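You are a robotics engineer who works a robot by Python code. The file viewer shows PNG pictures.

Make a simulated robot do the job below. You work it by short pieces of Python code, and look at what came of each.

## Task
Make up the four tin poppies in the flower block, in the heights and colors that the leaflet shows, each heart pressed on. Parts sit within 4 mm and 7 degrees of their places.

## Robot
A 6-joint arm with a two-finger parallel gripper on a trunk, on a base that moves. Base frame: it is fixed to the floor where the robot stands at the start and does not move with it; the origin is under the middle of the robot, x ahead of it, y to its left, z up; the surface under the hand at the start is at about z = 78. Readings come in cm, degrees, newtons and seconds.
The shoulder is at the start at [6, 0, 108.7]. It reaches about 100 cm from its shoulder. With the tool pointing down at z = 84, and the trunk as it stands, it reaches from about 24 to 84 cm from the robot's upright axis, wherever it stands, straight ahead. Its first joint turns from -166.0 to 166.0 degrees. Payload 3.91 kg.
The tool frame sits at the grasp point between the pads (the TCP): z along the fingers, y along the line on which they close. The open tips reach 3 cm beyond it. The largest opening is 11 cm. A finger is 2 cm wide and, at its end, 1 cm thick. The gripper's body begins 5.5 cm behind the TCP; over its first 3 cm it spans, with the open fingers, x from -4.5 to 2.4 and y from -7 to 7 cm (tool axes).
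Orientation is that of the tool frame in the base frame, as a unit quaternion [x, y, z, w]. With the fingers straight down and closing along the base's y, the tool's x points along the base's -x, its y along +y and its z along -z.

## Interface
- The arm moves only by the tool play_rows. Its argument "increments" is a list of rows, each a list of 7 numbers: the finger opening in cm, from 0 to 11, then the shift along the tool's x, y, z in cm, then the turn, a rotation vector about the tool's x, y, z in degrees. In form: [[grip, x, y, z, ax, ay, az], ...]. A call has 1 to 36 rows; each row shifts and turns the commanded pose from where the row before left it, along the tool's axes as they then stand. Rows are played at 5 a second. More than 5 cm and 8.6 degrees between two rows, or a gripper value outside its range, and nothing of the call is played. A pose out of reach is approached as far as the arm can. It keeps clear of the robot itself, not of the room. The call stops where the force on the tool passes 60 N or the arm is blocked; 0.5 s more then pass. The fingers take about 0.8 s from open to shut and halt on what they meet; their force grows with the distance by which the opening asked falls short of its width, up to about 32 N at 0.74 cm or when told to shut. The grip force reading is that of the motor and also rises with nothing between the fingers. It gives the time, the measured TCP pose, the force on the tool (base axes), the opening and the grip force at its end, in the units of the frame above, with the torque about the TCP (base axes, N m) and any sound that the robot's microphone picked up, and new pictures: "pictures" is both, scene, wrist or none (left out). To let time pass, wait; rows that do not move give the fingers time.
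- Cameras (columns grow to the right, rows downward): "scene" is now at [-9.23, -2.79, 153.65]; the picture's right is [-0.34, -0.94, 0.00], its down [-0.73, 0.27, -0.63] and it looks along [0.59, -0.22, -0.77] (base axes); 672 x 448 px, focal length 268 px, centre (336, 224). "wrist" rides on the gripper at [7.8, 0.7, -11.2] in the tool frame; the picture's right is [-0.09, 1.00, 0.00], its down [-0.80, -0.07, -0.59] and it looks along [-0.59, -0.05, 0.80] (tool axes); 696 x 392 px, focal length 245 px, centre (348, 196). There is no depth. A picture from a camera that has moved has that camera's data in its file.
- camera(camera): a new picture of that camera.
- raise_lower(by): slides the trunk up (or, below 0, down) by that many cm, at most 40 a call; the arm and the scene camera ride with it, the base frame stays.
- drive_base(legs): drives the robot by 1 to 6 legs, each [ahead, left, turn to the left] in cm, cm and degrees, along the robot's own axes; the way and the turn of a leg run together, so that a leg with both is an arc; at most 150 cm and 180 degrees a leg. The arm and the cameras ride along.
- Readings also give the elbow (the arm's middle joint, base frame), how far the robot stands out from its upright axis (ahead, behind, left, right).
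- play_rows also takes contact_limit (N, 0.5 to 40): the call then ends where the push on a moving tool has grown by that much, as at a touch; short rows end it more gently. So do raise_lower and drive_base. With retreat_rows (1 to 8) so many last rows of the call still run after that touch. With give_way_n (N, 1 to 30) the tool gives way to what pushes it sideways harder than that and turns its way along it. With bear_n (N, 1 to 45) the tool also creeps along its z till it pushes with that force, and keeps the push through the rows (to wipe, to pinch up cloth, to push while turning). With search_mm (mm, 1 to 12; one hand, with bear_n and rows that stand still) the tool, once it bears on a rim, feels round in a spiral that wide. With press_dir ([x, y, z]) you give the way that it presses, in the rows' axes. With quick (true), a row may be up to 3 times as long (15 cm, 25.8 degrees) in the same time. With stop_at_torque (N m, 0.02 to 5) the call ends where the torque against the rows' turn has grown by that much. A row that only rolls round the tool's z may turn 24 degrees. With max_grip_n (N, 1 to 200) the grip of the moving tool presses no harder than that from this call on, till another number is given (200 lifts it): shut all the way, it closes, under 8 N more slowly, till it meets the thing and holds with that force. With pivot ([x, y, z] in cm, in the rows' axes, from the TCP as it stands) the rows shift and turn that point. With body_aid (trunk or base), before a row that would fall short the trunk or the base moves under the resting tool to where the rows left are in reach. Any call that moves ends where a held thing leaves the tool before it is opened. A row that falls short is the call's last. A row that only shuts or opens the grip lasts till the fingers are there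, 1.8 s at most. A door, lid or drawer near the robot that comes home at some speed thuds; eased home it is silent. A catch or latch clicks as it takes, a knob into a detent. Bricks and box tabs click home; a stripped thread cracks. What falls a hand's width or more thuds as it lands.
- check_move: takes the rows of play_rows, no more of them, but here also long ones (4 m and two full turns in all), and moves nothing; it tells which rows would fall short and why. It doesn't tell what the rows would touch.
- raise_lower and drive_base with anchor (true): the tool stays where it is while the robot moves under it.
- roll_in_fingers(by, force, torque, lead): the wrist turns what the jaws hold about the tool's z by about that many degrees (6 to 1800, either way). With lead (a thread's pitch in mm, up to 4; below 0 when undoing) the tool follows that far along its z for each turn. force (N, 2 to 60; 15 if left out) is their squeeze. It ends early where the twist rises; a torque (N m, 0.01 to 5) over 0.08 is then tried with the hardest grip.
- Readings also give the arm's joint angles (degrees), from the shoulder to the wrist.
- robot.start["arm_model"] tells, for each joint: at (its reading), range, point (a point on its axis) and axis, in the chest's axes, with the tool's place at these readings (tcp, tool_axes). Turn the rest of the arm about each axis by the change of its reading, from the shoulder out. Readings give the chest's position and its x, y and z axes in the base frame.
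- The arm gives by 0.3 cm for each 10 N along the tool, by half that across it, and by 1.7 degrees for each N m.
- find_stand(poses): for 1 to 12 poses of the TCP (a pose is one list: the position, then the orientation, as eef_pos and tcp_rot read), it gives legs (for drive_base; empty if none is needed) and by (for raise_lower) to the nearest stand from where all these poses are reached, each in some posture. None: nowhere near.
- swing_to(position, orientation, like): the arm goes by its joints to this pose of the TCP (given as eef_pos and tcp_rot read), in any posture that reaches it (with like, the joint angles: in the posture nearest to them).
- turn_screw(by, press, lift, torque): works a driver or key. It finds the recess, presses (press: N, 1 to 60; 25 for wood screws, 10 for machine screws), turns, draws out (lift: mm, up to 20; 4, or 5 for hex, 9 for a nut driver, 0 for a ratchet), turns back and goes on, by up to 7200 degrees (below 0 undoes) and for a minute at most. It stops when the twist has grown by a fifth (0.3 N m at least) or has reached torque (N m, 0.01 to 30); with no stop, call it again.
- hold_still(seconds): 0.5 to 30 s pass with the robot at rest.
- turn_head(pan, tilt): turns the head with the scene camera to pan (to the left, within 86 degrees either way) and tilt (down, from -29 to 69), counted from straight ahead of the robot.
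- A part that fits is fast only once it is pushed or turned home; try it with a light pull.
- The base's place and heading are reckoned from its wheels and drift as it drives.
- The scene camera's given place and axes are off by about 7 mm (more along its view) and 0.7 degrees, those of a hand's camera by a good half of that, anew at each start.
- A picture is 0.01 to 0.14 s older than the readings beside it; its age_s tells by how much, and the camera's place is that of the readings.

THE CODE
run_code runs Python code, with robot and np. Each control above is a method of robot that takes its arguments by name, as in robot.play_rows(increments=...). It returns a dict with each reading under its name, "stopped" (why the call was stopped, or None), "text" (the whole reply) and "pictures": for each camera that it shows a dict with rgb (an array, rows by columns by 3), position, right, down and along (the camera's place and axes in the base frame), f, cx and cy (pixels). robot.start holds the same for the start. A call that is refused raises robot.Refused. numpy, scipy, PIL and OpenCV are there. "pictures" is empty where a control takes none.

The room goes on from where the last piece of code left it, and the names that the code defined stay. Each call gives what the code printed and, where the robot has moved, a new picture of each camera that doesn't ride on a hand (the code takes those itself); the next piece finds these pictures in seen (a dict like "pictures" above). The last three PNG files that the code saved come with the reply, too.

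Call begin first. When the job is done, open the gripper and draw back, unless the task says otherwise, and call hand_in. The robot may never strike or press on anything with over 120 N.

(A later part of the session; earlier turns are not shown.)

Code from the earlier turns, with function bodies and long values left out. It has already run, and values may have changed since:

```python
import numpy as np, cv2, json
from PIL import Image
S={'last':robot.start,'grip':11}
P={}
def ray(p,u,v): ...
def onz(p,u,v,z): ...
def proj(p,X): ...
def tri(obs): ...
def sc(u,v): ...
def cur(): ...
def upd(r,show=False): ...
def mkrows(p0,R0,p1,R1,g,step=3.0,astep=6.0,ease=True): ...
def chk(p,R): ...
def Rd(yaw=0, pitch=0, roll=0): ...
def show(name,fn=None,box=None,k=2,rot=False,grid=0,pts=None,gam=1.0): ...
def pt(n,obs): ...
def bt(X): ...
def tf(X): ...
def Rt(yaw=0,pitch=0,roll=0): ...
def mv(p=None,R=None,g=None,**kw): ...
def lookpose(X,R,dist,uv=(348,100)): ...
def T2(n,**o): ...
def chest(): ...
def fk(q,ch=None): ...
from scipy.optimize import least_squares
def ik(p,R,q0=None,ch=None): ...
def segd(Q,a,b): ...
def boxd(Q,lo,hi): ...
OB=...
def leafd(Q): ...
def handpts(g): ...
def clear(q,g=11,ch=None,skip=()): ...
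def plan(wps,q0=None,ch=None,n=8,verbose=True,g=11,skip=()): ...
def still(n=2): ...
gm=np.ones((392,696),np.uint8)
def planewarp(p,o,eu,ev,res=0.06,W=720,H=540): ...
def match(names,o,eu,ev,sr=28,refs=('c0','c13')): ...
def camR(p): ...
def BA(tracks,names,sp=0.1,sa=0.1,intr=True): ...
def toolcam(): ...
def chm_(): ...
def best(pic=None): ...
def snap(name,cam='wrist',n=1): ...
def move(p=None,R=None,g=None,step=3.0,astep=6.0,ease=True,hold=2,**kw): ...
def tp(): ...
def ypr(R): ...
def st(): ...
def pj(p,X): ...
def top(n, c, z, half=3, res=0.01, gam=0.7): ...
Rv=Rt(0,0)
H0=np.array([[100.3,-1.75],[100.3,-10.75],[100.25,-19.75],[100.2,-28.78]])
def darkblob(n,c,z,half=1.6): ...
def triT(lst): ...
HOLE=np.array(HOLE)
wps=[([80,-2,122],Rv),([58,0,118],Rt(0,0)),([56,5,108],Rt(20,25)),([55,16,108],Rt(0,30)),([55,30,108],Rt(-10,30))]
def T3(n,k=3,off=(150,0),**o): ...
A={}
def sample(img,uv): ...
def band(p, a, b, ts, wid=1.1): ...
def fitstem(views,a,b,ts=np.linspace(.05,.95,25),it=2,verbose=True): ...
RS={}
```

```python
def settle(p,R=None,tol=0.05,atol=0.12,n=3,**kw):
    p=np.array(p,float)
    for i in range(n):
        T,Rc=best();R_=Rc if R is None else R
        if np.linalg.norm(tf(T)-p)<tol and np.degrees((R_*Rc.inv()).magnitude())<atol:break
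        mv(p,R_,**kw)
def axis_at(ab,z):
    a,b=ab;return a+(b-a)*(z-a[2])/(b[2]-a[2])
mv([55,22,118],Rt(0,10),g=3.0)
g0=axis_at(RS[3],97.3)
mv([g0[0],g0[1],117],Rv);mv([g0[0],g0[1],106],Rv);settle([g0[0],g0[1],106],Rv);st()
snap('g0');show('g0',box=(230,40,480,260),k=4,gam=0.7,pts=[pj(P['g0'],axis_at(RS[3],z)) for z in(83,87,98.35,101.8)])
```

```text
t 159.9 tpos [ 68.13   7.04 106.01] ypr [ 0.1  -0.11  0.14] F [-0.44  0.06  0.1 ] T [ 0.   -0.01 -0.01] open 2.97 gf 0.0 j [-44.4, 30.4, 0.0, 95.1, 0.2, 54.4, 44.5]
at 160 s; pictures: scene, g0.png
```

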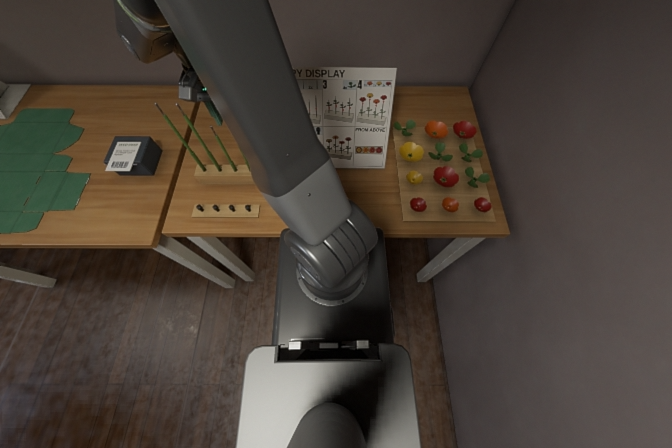

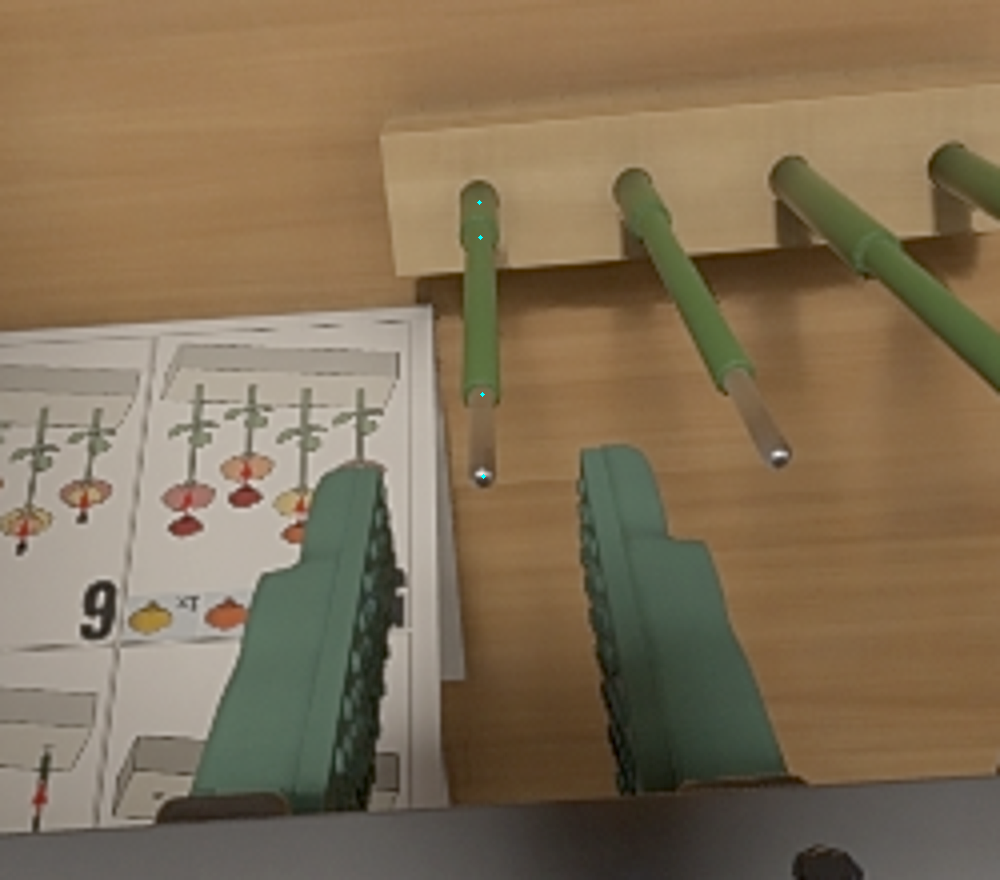

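```python
def grip(g,n=1,**kw):
    S['grip']=g;return upd(robot.play_rows(increments=[[g,0,0,0,0,0,0]]*n,**kw))
r=mv(g0,Rv,step=1.0,contact_limit=4);st()
if not r['stopped']:
    settle(g0,Rv);grip(1.4);snap('g1');grip(0,2);still(3);st();snap('g2');TG=best()
    r=mv(g0+[0,0,2],Rv,step=0.5,contact_limit=6);st()
    if not r['stopped']:
        r=mv(g0+[0,0,8],Rv,step=1,contact_limit=6);st()
    snap('g3',n=2)
    Image.fromarray(np.hstack([show(k,box=(290,30,410,250),k=4,gam=0.7) for k in('g1','g2','g3')])).save('m.png')
```

```text
t 164.1 tpos [68.14  7.18 97.25] ypr [-0.26  0.22 -0.13] F [-0.06 -0.44  0.  ] T [ 0.04 -0.02  0.  ] open 2.97 gf 0.0 j [-44.7, 40.0, 0.0, 98.6, -0.4, 41.3, 45.5]
t 169.1 tpos [68.08  7.04 97.23] ypr [-0.32  0.28  0.01] F [-0.59  1.7  -0.3 ] T [ 0.15  0.01 -0.02] open 0.67 gf 31.8 j [-44.6, 39.8, 0.0, 99.0, -0.3, 40.9, 45.4]
t 171.3 tpos [68.16  7.04 99.29] ypr [ 0.32  0.04 -0.16] F [-0.85 -0.61 -0.3 ] T [-0.01  0.1   0.02] open 0.67 gf 31.6 j [-44.5, 37.5, 0.0, 98.1, -0.2, 44.4, 44.6]
t 174.5 tpos [ 68.22   7.07 105.38] ypr [-0.28 -0.32 -0.19] F [ 0.85  0.29 -0.7 ] T [-0.    0.01  0.01] open 0.67 gf 31.5 j [-44.4, 31.2, 0.0, 95.1, 0.1, 54.0, 44.9]
at 175 s; pictures: scene, g2.png, g3.png, m.png
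```

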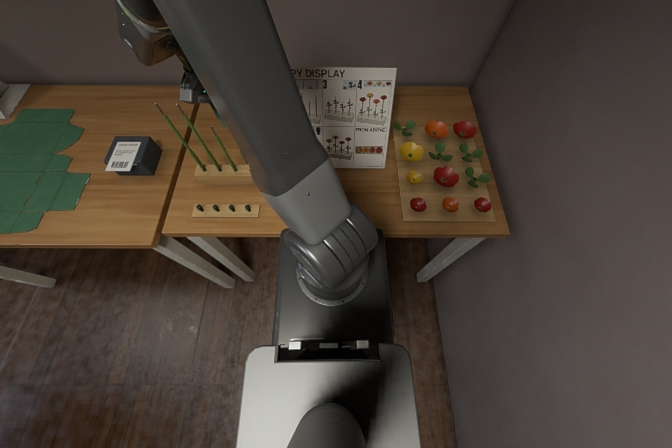

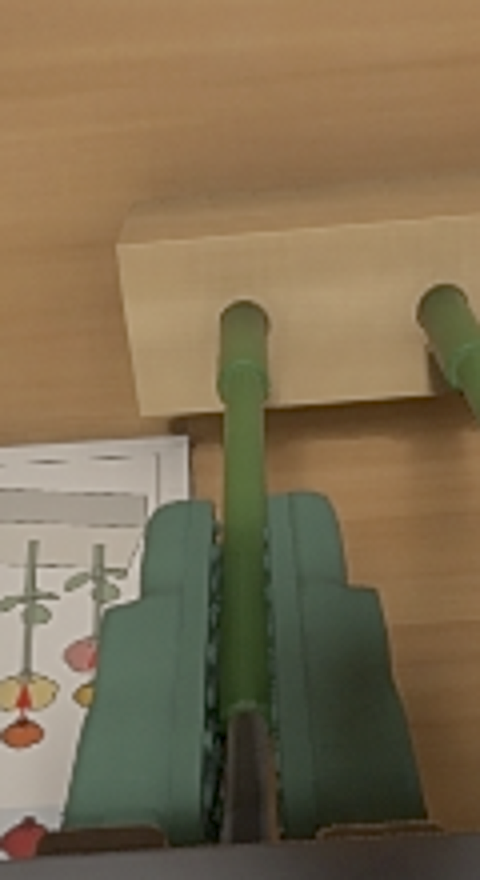

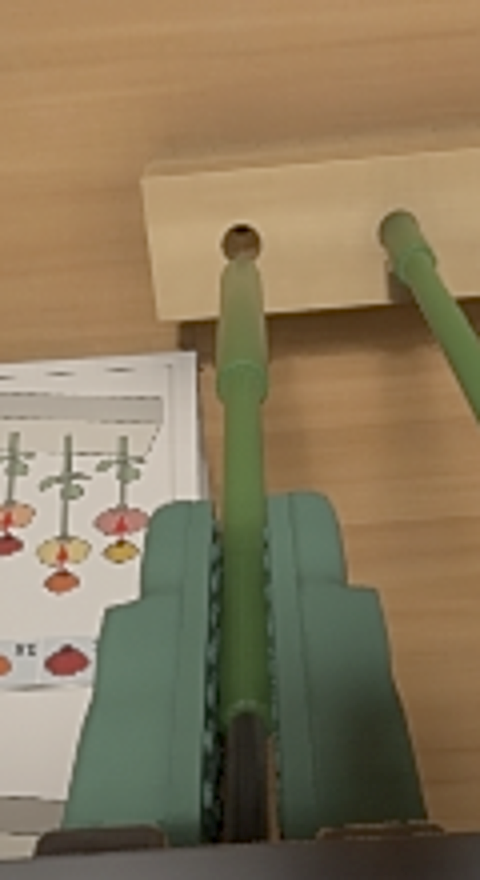

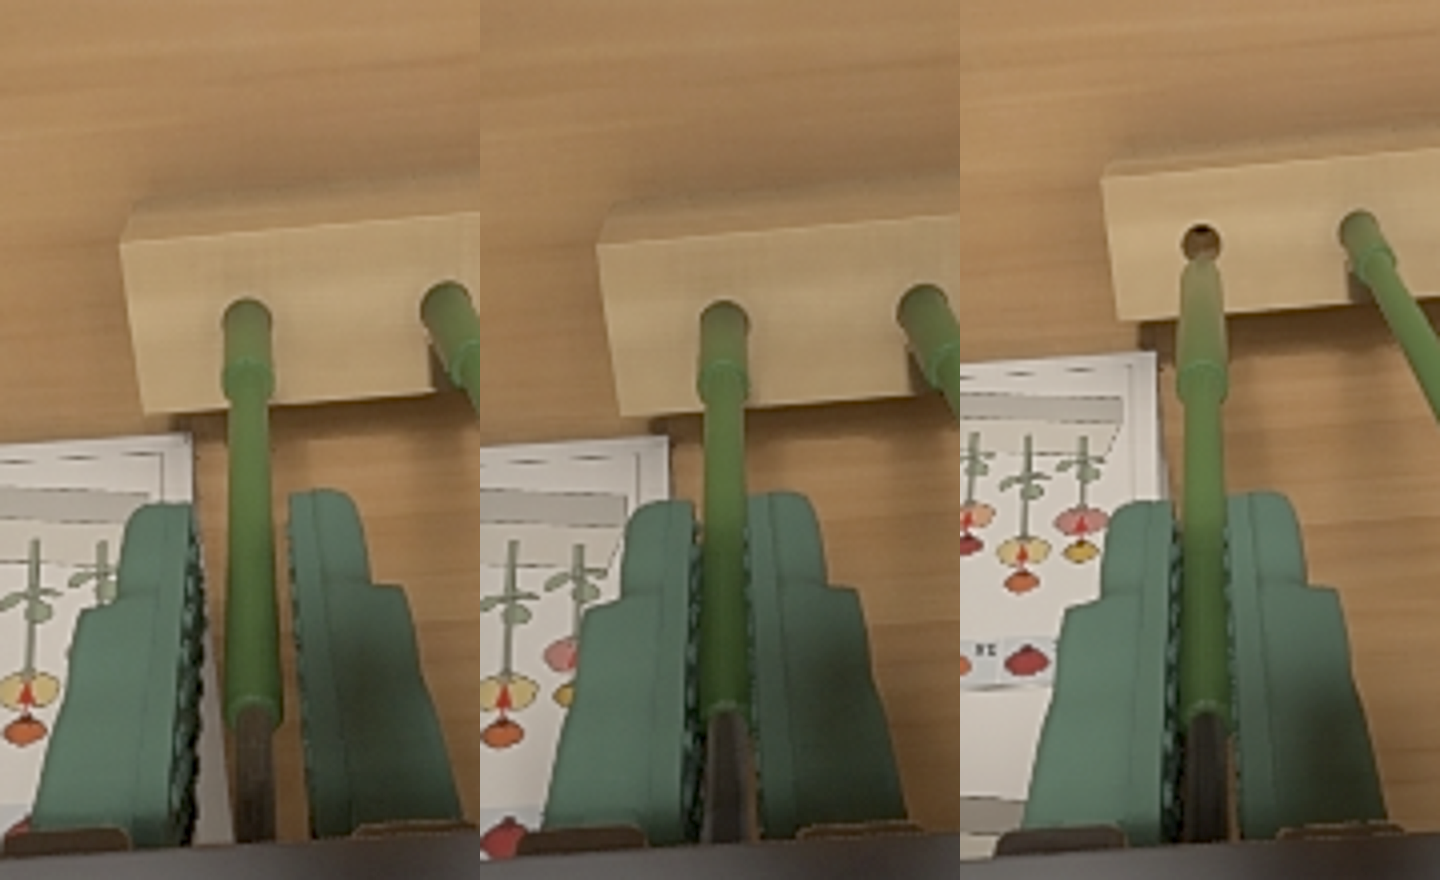

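```python
def intool(TR,X):return TR[1].inv().apply(bt(X)-TR[0])
def fromtool(TR,x):return tf(TR[0]+TR[1].apply(x))
sb=intool(TG,axis_at(RS[3],78.5));stp=intool(TG,axis_at(RS[3],98.35));print(sb,stp)
print([(round(t,2),round(w_,2),round(c,2)) for t,uv,w_,c in band(dict(toolcam(),rgb=P['g3']['rgb']),sb,stp,np.linspace(.2,.75,8))])
h=HOLE[2]
wps=[([68.2,7,129],Rv),([93,h[1],129],Rv),([h[0],h[1],113],Rv),([h[0],h[1],105],Rv)]
ok,_,cm=plan(wps,g=1,skip=('rack',))
if ok:
    for p,R in wps:mv(p,R)
    st();snap('i0',n=2);TR=(P['i0']['T'],P['i0']['R']);print(fromtool(TR,sb),fromtool(TR,stp),h)
    show('i0',box=(300,60,400,160),k=8,gam=0.7,pts=[pj(P['i0'],h),pj(P['i0'],fromtool(TR,sb))])
```

```text
[ 0.06  0.06 18.73] [-0.05  0.05 -1.12]
[(np.float64(0.2), np.float64(1.15), np.float64(-0.05)), (np.float64(0.28), np.float64(1.12), np.float64(-0.06)), (np.float64(0.36), np.float64(1.0), np.float64(-0.05)), (np.float64(0.44), np.float64(1.05), np.float64(-0.05)), (np.float64(0.51), np.float64(0.55), np.float64(-0.05)), (np.float64(0.59), np.float64(0.55), np.float64(-0.05)), (np.float64(0.67), np.float64(0.55), np.float64(-0.05))]
[ 68.2   7.  129. ] err 0.00 dq 5 q [-44.  17.  73.   0.  90.  44.] clear 16.0 leaflet
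[ 93.  -20.3 129. ] err 0.00 dq 8 q [ -5.  40.  39.   0. 100.   5.] clear 15.0 backwall
[100.21 -20.3  113.  ] err 0.00 dq 2 q [-4. 54. 40.  0. 86.  4.] clear 7.8 backwall
[100.21 -20.3  105.  ] err 0.00 dq 1 q [-4. 58. 46.  0. 76.  4.] clear 7.8 backwall
t 185.7 tpos [100.37 -20.32 104.99] ypr [ 0.02  0.11 -0.11] F [-0.28 -0.1  -0.2 ] T [-0.02  0.02 -0.02] open 0.67 gf 32.0 j [-4.3, 57.9, 0.0, 45.9, -0.1, 76.0, 4.6]
[100.38 -20.3   86.24] [100.47 -20.29 106.09] [100.21 -20.3   84.11]
at 186 s; pictures: scene, i0.png
```

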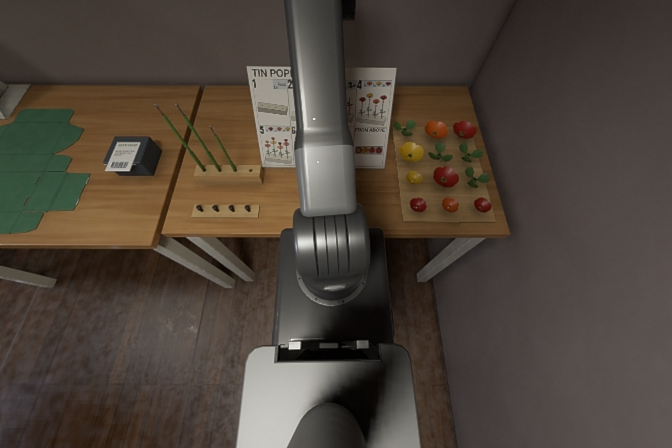

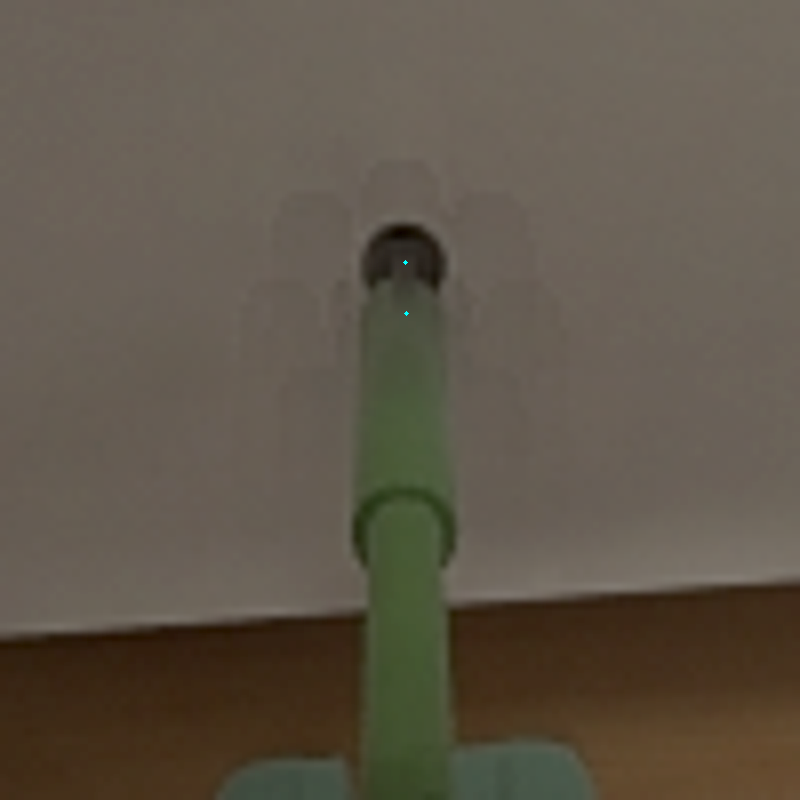

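```python
sb[1]=0.0;stp[1]=0.0
def align(x,target,R=None,tol=0.04,n=4):
    # bring tool point x to table point target by pure shifts
    for i in range(n):
        TR=best();e=np.array(target)-fromtool(TR,x)
        if np.linalg.norm(e[:2])<tol and abs(e[2])<0.15:break
        mv(tf(TR[0])+e,R if i==0 else None)
    e=np.array(target)-fromtool(best(),x);print('align err',e);return e
def down(dz,lim=4,step=0.4,**kw):
    T,R=best();n=max(1,int(np.ceil(abs(dz)/step)));v=R.inv().apply([0,0,-dz/n])
    return upd(robot.play_rows(increments=[[S['grip'],*map(float,v),0,0,0]]*n,contact_limit=lim,**kw))
align(sb,[h[0],h[1],85.0],Rv)
r=down(2.5,4,0.25);st();print(fromtool(best(),sb))
if not r['stopped']:
    r=down(4.5,5,0.3);st();print(fromtool(best(),sb))
snap('i1');show('i1',box=(300,60,400,160),k=8,gam=0.7)
```

```text
align err [-0.01 -0.02 -0.09]
t 189.4 tpos [100.22 -20.41 101.12] ypr [-0.22 -0.16  0.07] F [-0.09 -0.35  0.  ] T [ 0.03  0.02 -0.01] open 0.67 gf 32.2 j [-4.2, 60.2, 0.0, 47.8, 0.1, 72.1, 4.7]
[100.11 -20.38  82.39]
STOPPED: stopped in row 11: the force on the tool changed by as much as was asked; the commanded pose now lies on the row's line, as far along as the tool got
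t 192.2 tpos [100.27 -20.4   98.37] ypr [-0.23 -0.13  0.07] F [ 0.   -0.32  1.  ] T [ 0.04 -0.06  0.  ] open 0.67 gf 32.5 j [-4.2, 62.1, 0.0, 48.8, 0.1, 69.2, 4.7]
[100.17 -20.38  79.64]
at 192 s; pictures: scene, i1.png
```

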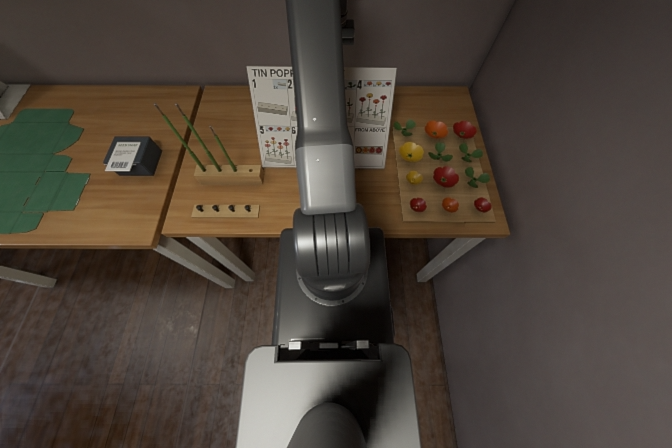

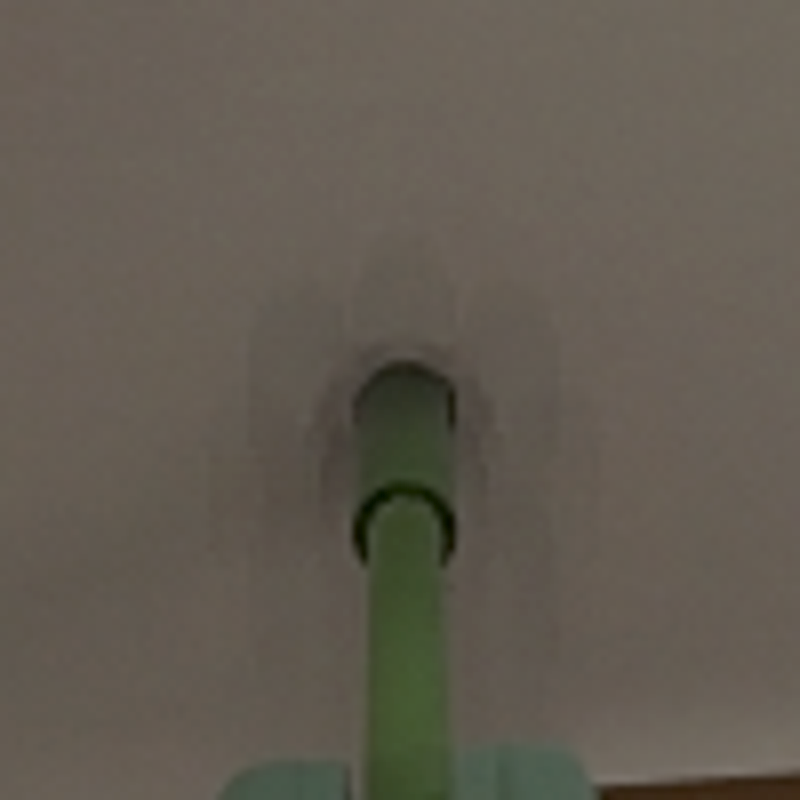

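```python
r=down(0.8,10,0.1);st();print(fromtool(best(),sb))
grip(2.5,2);st()
p=tp();mv(p+[0,0,9],step=1.5);snap('i2');show('i2',box=(230,40,480,260),k=4,gam=0.7);st()
```

```text
STOPPED: stopped in row 6: the force on the tool changed by as much as was asked; the commanded pose now lies on the row's line, as far along as the tool got
t 194.0 tpos [100.33 -20.33  98.41] ypr [-0.2  -0.08  0.  ] F [ 0.8 -1.1  0.1] T [-0.03 -0.06  0.03] open 0.67 gf 31.9 j [-4.3, 62.1, 0.0, 48.7, 0.0, 69.2, 4.8]
[100.24 -20.33  79.69]
t 194.9 tpos [100.33 -20.33  98.34] ypr [-0.2  -0.08  0.01] F [ 1.03  0.99 -0.2 ] T [ 0.02 -0.    0.  ] open 2.47 gf 0.0 j [-4.3, 62.2, 0.0, 48.6, 0.0, 69.2, 4.8]
t 197.3 tpos [100.35 -20.42 107.45] ypr [-0.2  -0.16 -0.  ] F [-0.16 -0.16 -0.2 ] T [ 0.   -0.01 -0.01] open 2.47 gf 0.1 j [-4.2, 56.7, 0.0, 44.1, 0.0, 79.3, 4.7]
at 197 s; pictures: scene, i2.png
```

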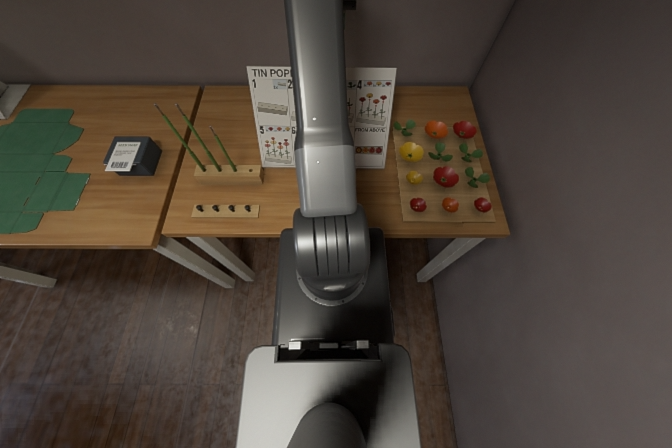

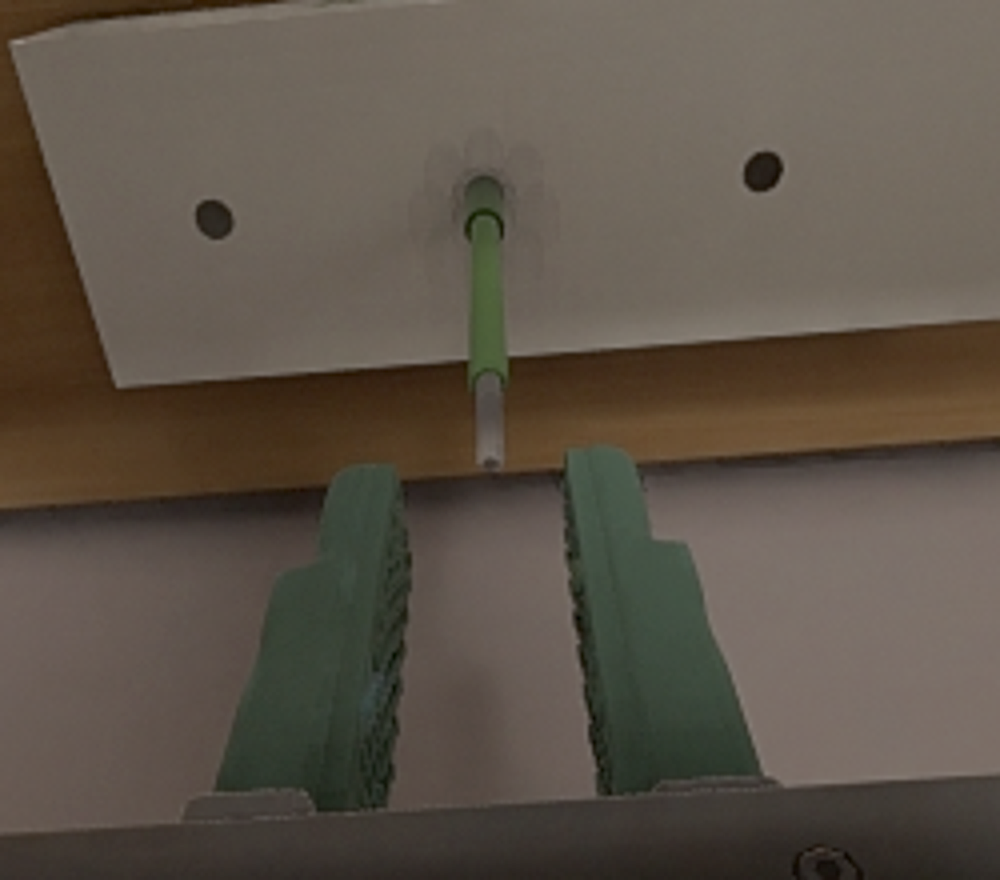

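```python
def pickstem(i,tall):
    global sb,stp,TG
    zt=105.3 if tall else 98.35
    g0=axis_at(RS[i],zt-1.0)
    p=tp();mv([p[0],p[1],119],Rv,g=3.0);mv([g0[0],g0[1],119],Rv);mv(g0+[0,0,9],Rv);settle(g0+[0,0,9],Rv)
    snap('g0');r=mv(g0,Rv,step=1.0,contact_limit=4)
    if r['stopped']:st();return False
    settle(g0,Rv);grip(1.4);grip(0,2);still(2);st();TG=best()
    if not 0.55<S['last']['opening']<0.8:return False
    r=down(-2,6,0.4)
    if r['stopped']:st();return False
    r=down(-5,6,0.6)
    if r['stopped']:st();return False
    snap('g3',n=2)
    sb=intool(TG,axis_at(RS[i],78.5));stp=intool(TG,axis_at(RS[i],zt));print(sb,stp);sb[1]=0;stp[1]=0
    print(np.round([c for t,uv,w_,c in band(dict(toolcam(),rgb=P['g3']['rgb']),sb,stp,np.linspace(.2,.75,8))],2))
    return True
def carrystem(j):
    h=HOLE[j];p=tp();zc=sb[2]+108.5
    wps=[([p[0],p[1],zc],Rv),([92,h[1],zc],Rv),([h[0],h[1],sb[2]+94],Rv),([h[0],h[1],sb[2]+86.5],Rv)]
    ok,_,cm=plan(wps,g=1,skip=('rack',))
    if not ok:return False
    for p,R in wps:mv(p,R)
    align(sb,[h[0],h[1],85.3],Rv)
    st();snap('i0',n=2);TR=(P['i0']['T'],P['i0']['R'])
    a=show('g0',box=(280,40,420,200),k=5,gam=0.7);b=show('i0',box=(315,50,385,130),k=10,gam=0.7,pts=[pj(P['i0'],h),pj(P['i0'],fromtool(TR,sb))])
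    Image.fromarray(np.hstack([a,b])).save('m.png');return True
import os
def clean(keep=('m.png',)):
    for f in os.listdir('.'):
        if f.endswith('.png') and f not in keep:os.remove(f)
if pickstem(1,True):carrystem(3)
clean()
```

```text
t 216.8 tpos [ 68.25  17.1  104.3 ] ypr [ 0.11 -0.06  0.1 ] F [ 0.25  0.19 -0.4 ] T [0.01 0.01 0.03] open 0.71 gf 32.6 j [-52.4, 38.7, 0.0, 84.1, 0.1, 57.1, 52.5]
[ 0.03 -0.02 25.8 ] [ 0.02 -0.05 -1.  ]
[-0.03  0.01 -0.01  0.    0.   -0.01 -0.01  0.  ]
[ 68.21  17.07 134.3 ] err 0.00 dq 5 q [-52.  26.  53.   0. 101.  53.] clear 21.6 leaflet
[ 92.   -29.31 134.3 ] err 0.00 dq 10 q [  4.  41.  29.   0. 110.  -4.] clear 16.0 backwall
[100.12 -29.31 119.8 ] err 0.00 dq 2 q [ 3. 54. 29.  0. 97. -3.] clear 7.9 backwall
[100.12 -29.31 112.3 ] err 0.00 dq 1 q [ 3. 56. 38.  0. 86. -3.] clear 7.9 backwall
align err [-0.01 -0.01  0.01]
t 235.5 tpos [100.31 -29.26 111.1 ] ypr [-0.02 -0.33 -0.11] F [-0.09 -0.66 -0.4 ] T [-0.01 -0.06  0.  ] open 0.71 gf 32.0 j [3.2, 56.2, 0.0, 39.1, -0.1, 84.9, -2.9]
at 236 s; pictures: scene, m.png
```

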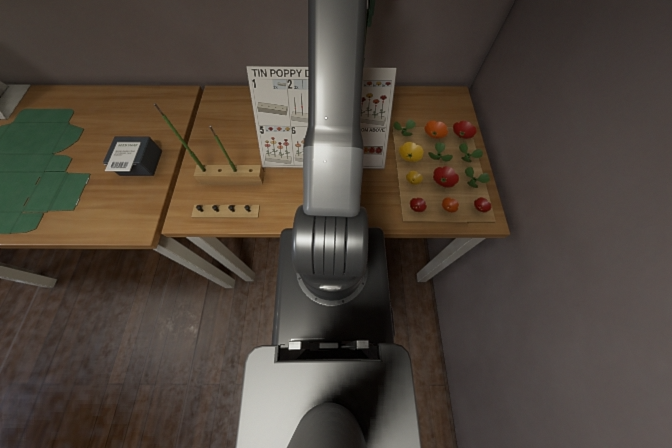

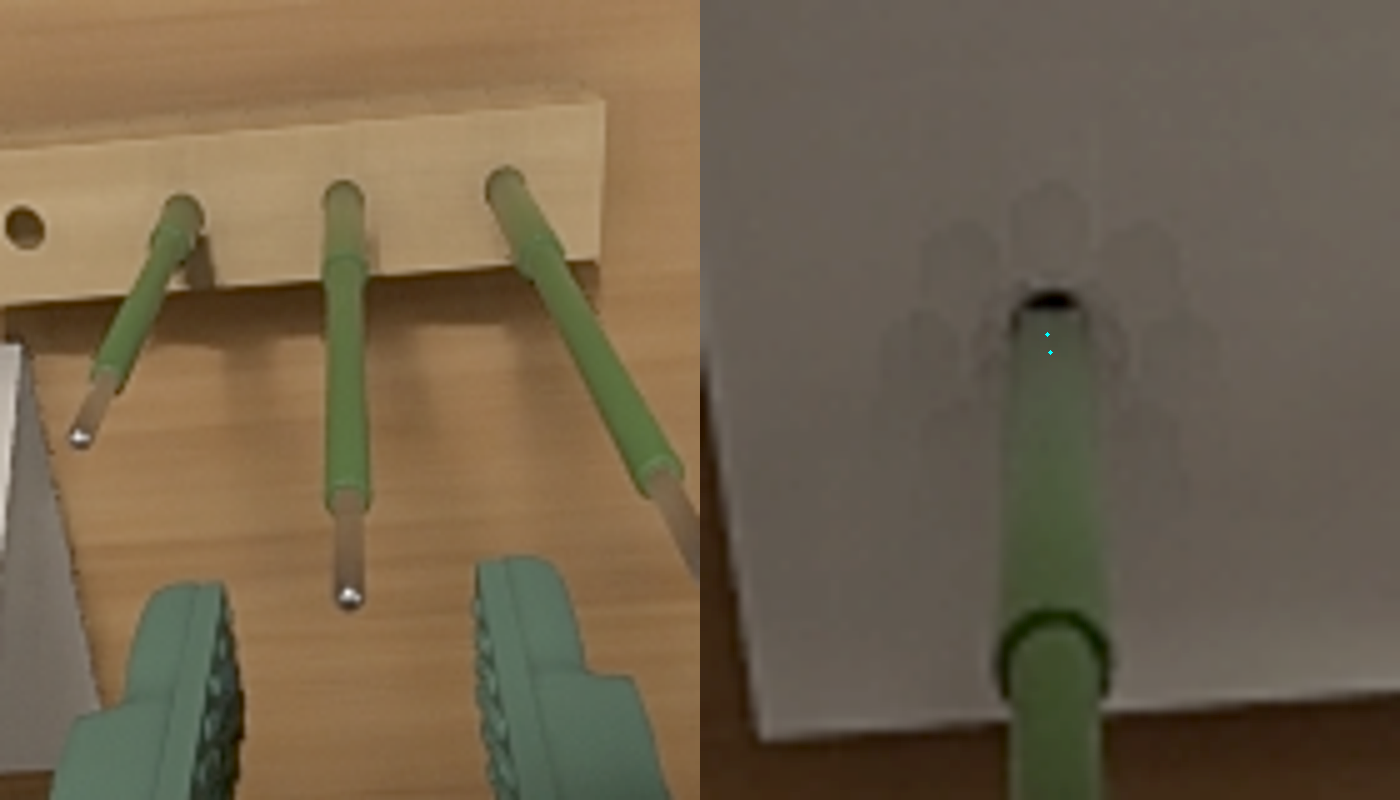

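```python
def insertstem():
    r=down(2.8,4,0.25);print(fromtool(best(),sb))
    if r['stopped']:st();return False
    r=down(4.0,5,0.3);z=fromtool(best(),sb)[2];print(z)
    if z>79.9:st();return False
    r=down(0.6,8,0.1);st();print(fromtool(best(),sb))
    grip(2.5,2);p=tp();mv(p+[0,0,9],step=1.5);snap('i2');return True
if insertstem():
    show('i2',box=(230,40,480,260),k=3,gam=0.7)
    if pickstem(2,False):carrystem(0)
clean(('m.png','i2.png'))
```

```text
[ 99.94 -29.29  82.45]
STOPPED: stopped in row 12: the force on the tool changed by as much as was asked; the commanded pose now lies on the row's line, as far along as the tool got
79.60564027141591
STOPPED: stopped in row 6: the force on the tool changed by as much as was asked; the commanded pose now lies on the row's line, as far along as the tool got
t 242.9 tpos [100.23 -29.2  105.45] ypr [-0.08 -0.4  -0.1 ] F [ 0.32 -0.63  0.6 ] T [-0.04  0.02 -0.01] open 0.71 gf 31.5 j [3.2, 58.7, 0.0, 43.5, -0.1, 78.1, -2.8]
[100.02 -29.25  79.65]
t 264.5 tpos [68.19 12.1  97.34] ypr [ 0.03 -0.08 -0.15] F [-0.51 -0.07 -0.6 ] T [ 0.03  0.   -0.01] open 0.67 gf 32.2 j [-48.8, 42.5, 0.0, 92.8, -0.1, 44.8, 49.1]
[ 0.05  0.04 18.84] [ 0.01 -0.04 -1.01]
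[0.   0.   0.   0.   0.01 0.01 0.  ]
[ 68.02  12.14 127.34] err 0.00 dq 4 q [-49.  22.  70.   0.  89.  49.] clear 16.4 leaflet
[ 92.    -2.3  127.34] err 0.00 dq 6 q [-21.  43.  38.   0.  99.  22.] clear 16.0 backwall
[100.39  -2.3  112.84] err 0.00 dq 2 q [-19.  58.  32.   0.  89.  19.] clear 7.6 backwall
[100.39  -2.3  105.34] err 0.00 dq 1 q [-19.  61.  39.   0.  80.  19.] clear 7.6 backwall
align err [-0.01 -0.01  0.05]
t 281.9 tpos [100.43  -2.19 104.09] ypr [ 0.05  0.03 -0.32] F [ 0.26 -0.76  0.  ] T [-0.03  0.01  0.04] open 0.67 gf 32.1 j [-19.2, 61.7, 0.0, 39.8, -0.3, 78.5, 19.5]
at 282 s; pictures: scene, i2.png, m.png
```

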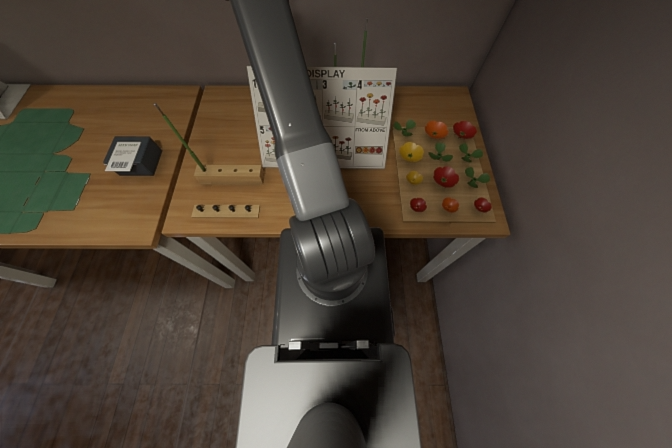

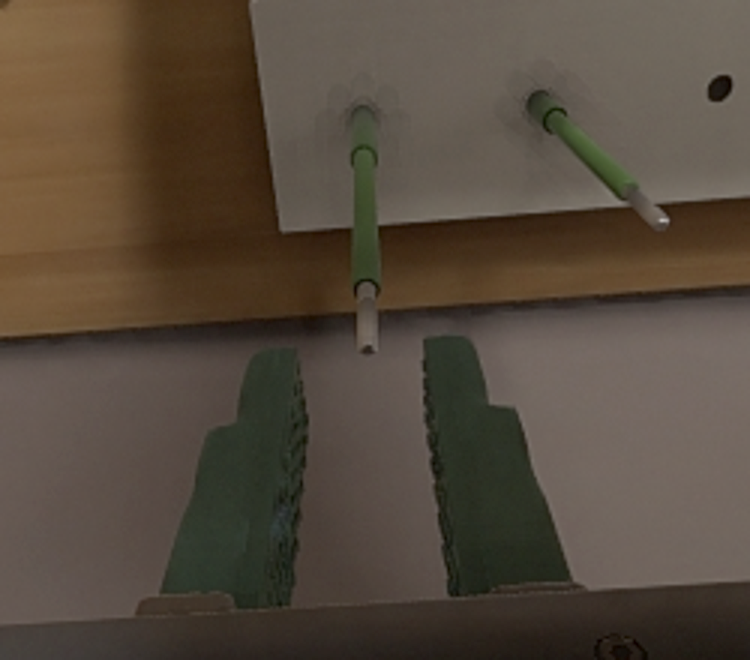

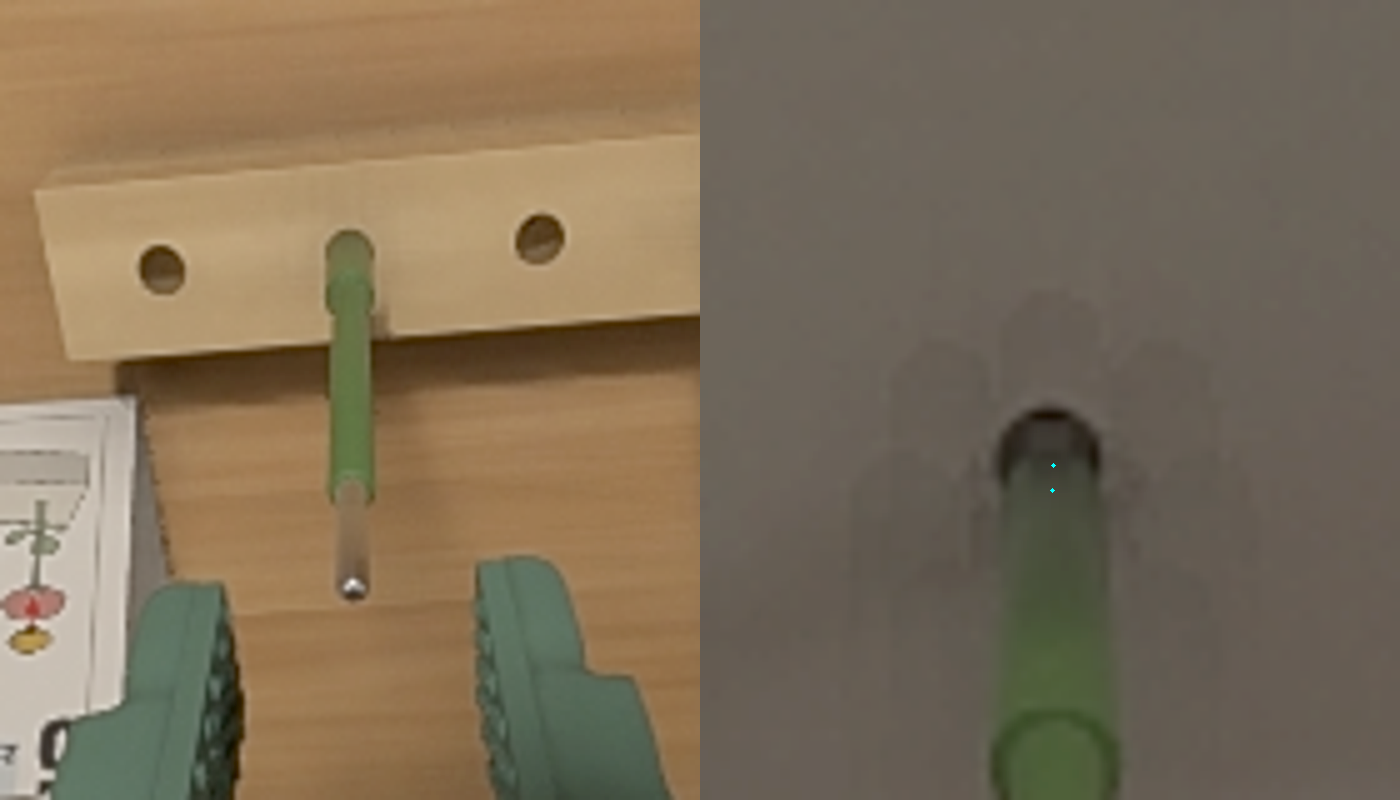

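```python
if insertstem():
    show('i2',box=(130,40,480,260),k=3,gam=0.7)
    if pickstem(0,True):carrystem(1)
clean(('m.png','i2.png'))
```

```text
[100.4   -2.29  82.51]
STOPPED: stopped in row 12: the force on the tool changed by as much as was asked; the commanded pose now lies on the row's line, as far along as the tool got
79.65049797077579
STOPPED: stopped in row 6: the force on the tool changed by as much as was asked; the commanded pose now lies on the row's line, as far along as the tool got
t 289.4 tpos [100.45  -2.24  98.54] ypr [ 0.02  0.33 -0.33] F [0.5 0.7 1.1] T [-0.02  0.03  0.  ] open 0.67 gf 32.7 j [-19.2, 64.9, 0.0, 42.6, -0.4, 72.2, 19.6]
[100.5   -2.35  79.69]
t 311.5 tpos [ 68.22  22.13 104.28] ypr [ 0.08 -0.1  -0.29] F [ 0.1  -0.28 -0.3 ] T [-0.01 -0.04 -0.01] open 0.71 gf 32.4 j [-55.7, 42.7, 0.0, 76.8, -0.1, 60.7, 55.9]
[-0.04  0.09 25.78] [-0.05 -0.1  -1.02]
[-0.    0.   -0.01  0.   -0.01 -0.01 -0.   -0.01]
[ 68.14  22.21 134.28] err 0.00 dq 5 q [-55.  31.  45.   0. 103.  56.] clear 23.6 leaflet
[ 92.   -11.29 134.28] err 0.00 dq 6 q [-13.  41.  30.   0. 109.  14.] clear 16.0 backwall
[100.3  -11.29 119.78] err 0.00 dq 2 q [-12.  54.  30.   0.  96.  12.] clear 7.7 backwall
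[100.3  -11.29 112.28] err 0.00 dq 1 q [-12.  56.  38.   0.  86.  12.] clear 7.7 backwall
align err [0.05 0.01 0.06]
t 330.0 tpos [100.38 -11.44 111.02] ypr [ 0.02 -0.37  0.3 ] F [-0.13  0.06  0.2 ] T [ 0.03 -0.03  0.  ] open 0.71 gf 31.9 j [-11.6, 55.9, 0.0, 39.8, 0.4, 84.5, 11.8]
at 330 s; pictures: scene, i2.png, m.png
```

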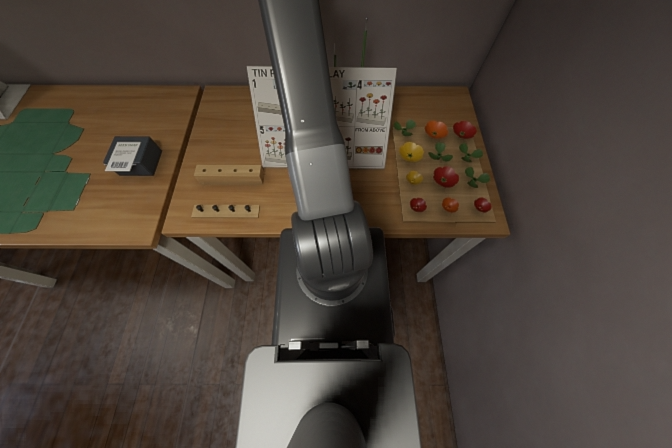

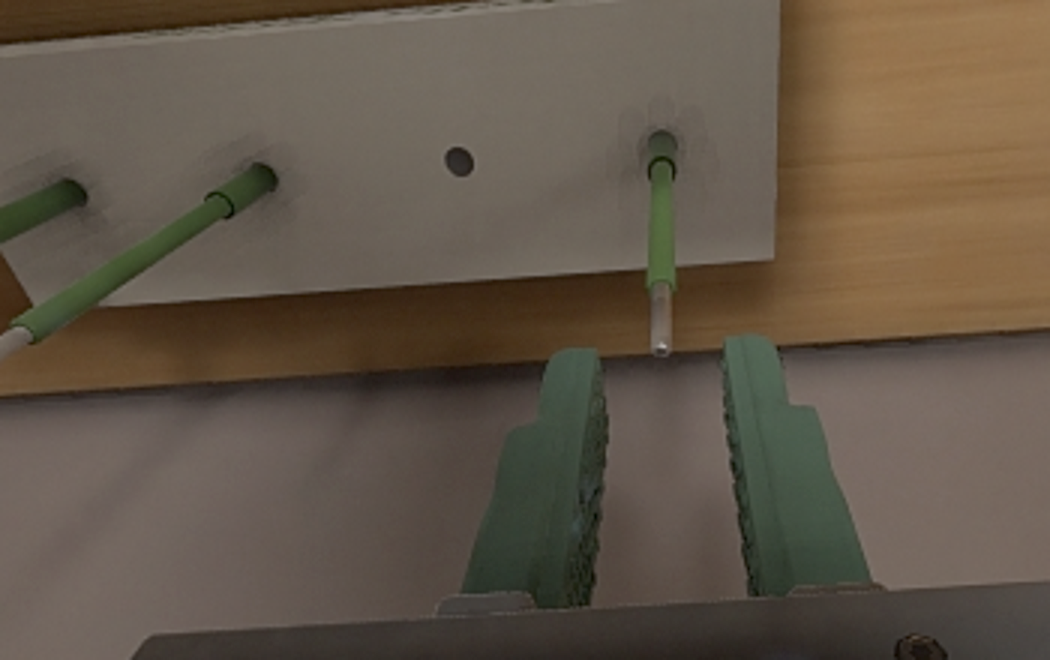

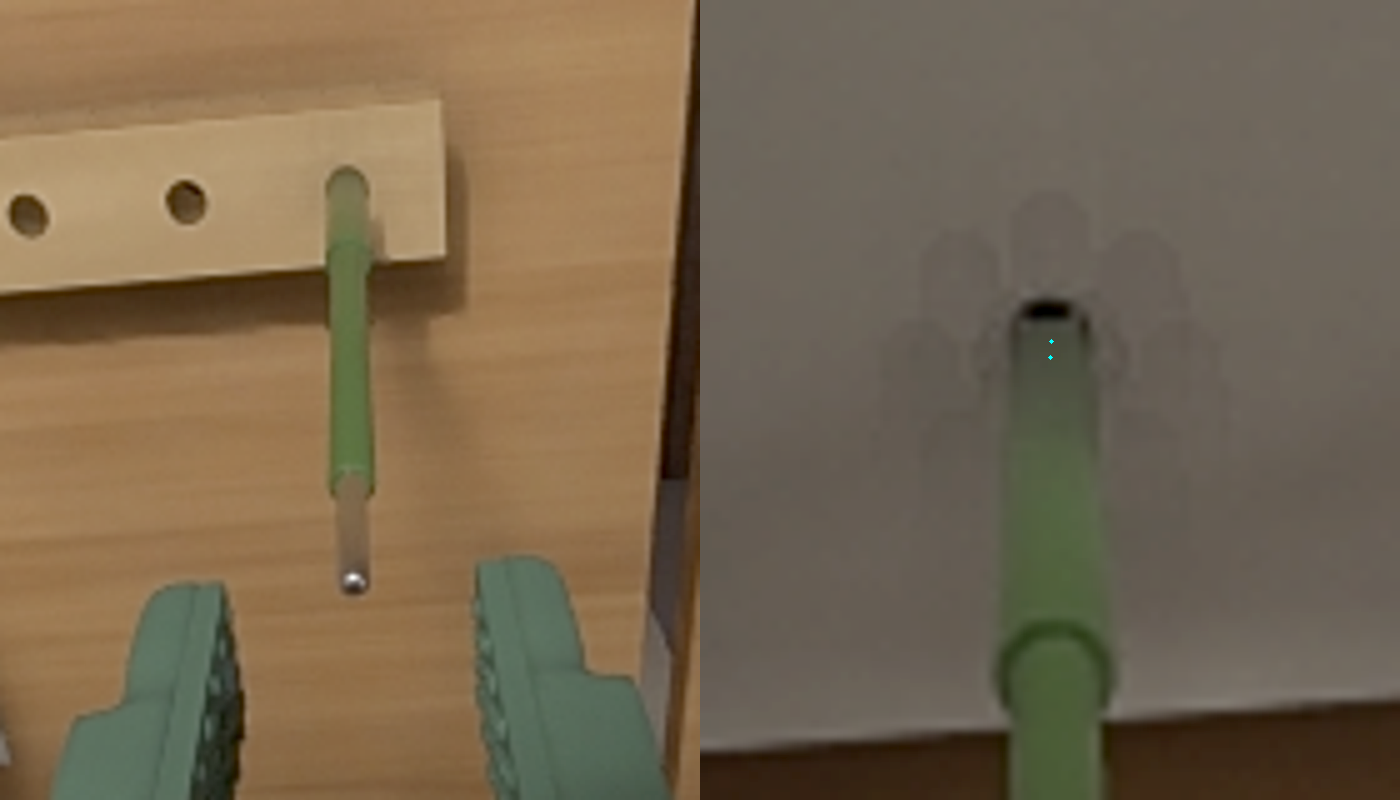

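```python
ok=insertstem()
OB.pop('rack');OB['rack']=lambda Q:boxd(Q,[65,4,78],[71,25,83])
OB['stems']=lambda Q:np.min([segd(Q,[h[0],h[1],84],[h[0],h[1],z])-0.8 for h,z in zip(HOLE,(103,110,103,110))],0)
def survey(tag,lats=(2,-10,-21,-33),fw=95,z=114,pitch=8):
    p=tp();mv([p[0],p[1],max(p[2],118)]);mv([fw,p[1],max(p[2],118)],Rt(0,pitch),g=11)
    for i,l in enumerate(lats):
        mv([fw,l,z],Rt(0,pitch));snap(f'{tag}{i}',n=2)
if ok:
    survey('u');show('u1',gam=0.7,box=(50,0,650,260),k=2.4);show('u2',gam=0.7,box=(50,0,650,260),k=2.4)
    clean(('u1.png','u2.png'))
    SA={}
    for j,h in enumerate(HOLE):
        zt=106.45 if j%2 else 99.5
        a,b,W=fitstem(['u0','u1','u2','u3'],h,[h[0],h[1],zt],it=3);SA[j]=(a,b)
```

```text
[100.17 -11.2   82.5 ]
STOPPED: stopped in row 12: the force on the tool changed by as much as was asked; the commanded pose now lies on the row's line, as far along as the tool got
79.65820570266602
STOPPED: stopped in row 6: the force on the tool changed by as much as was asked; the commanded pose now lies on the row's line, as far along as the tool got
t 337.3 tpos [100.33 -11.31 105.4 ] ypr [ 0.02 -0.4   0.08] F [ 0.7  -0.82  0.  ] T [-0.11 -0.01 -0.01] open 0.71 gf 32.2 j [-11.8, 58.5, 0.0, 43.9, 0.2, 77.9, 12.0]
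[100.19 -11.27  79.62]
a [100.43  -2.31  84.16] b [100.37  -2.32  99.5 ] tilt [-0.23 -0.01] res 0.013 n 100
a [100.25 -11.29  84.14] b [100.2  -11.32 106.45] tilt [-0.13 -0.08] res 0.025 n 94
a [100.22 -20.31  84.11] b [100.16 -20.3   99.5 ] tilt [-0.22  0.04] res 0.025 n 100
a [100.05 -29.22  84.09] b [100.02 -29.21 106.45] tilt [-0.09  0.03] res 0.013 n 97
at 352 s; pictures: scene, u1.png, u2.png
```

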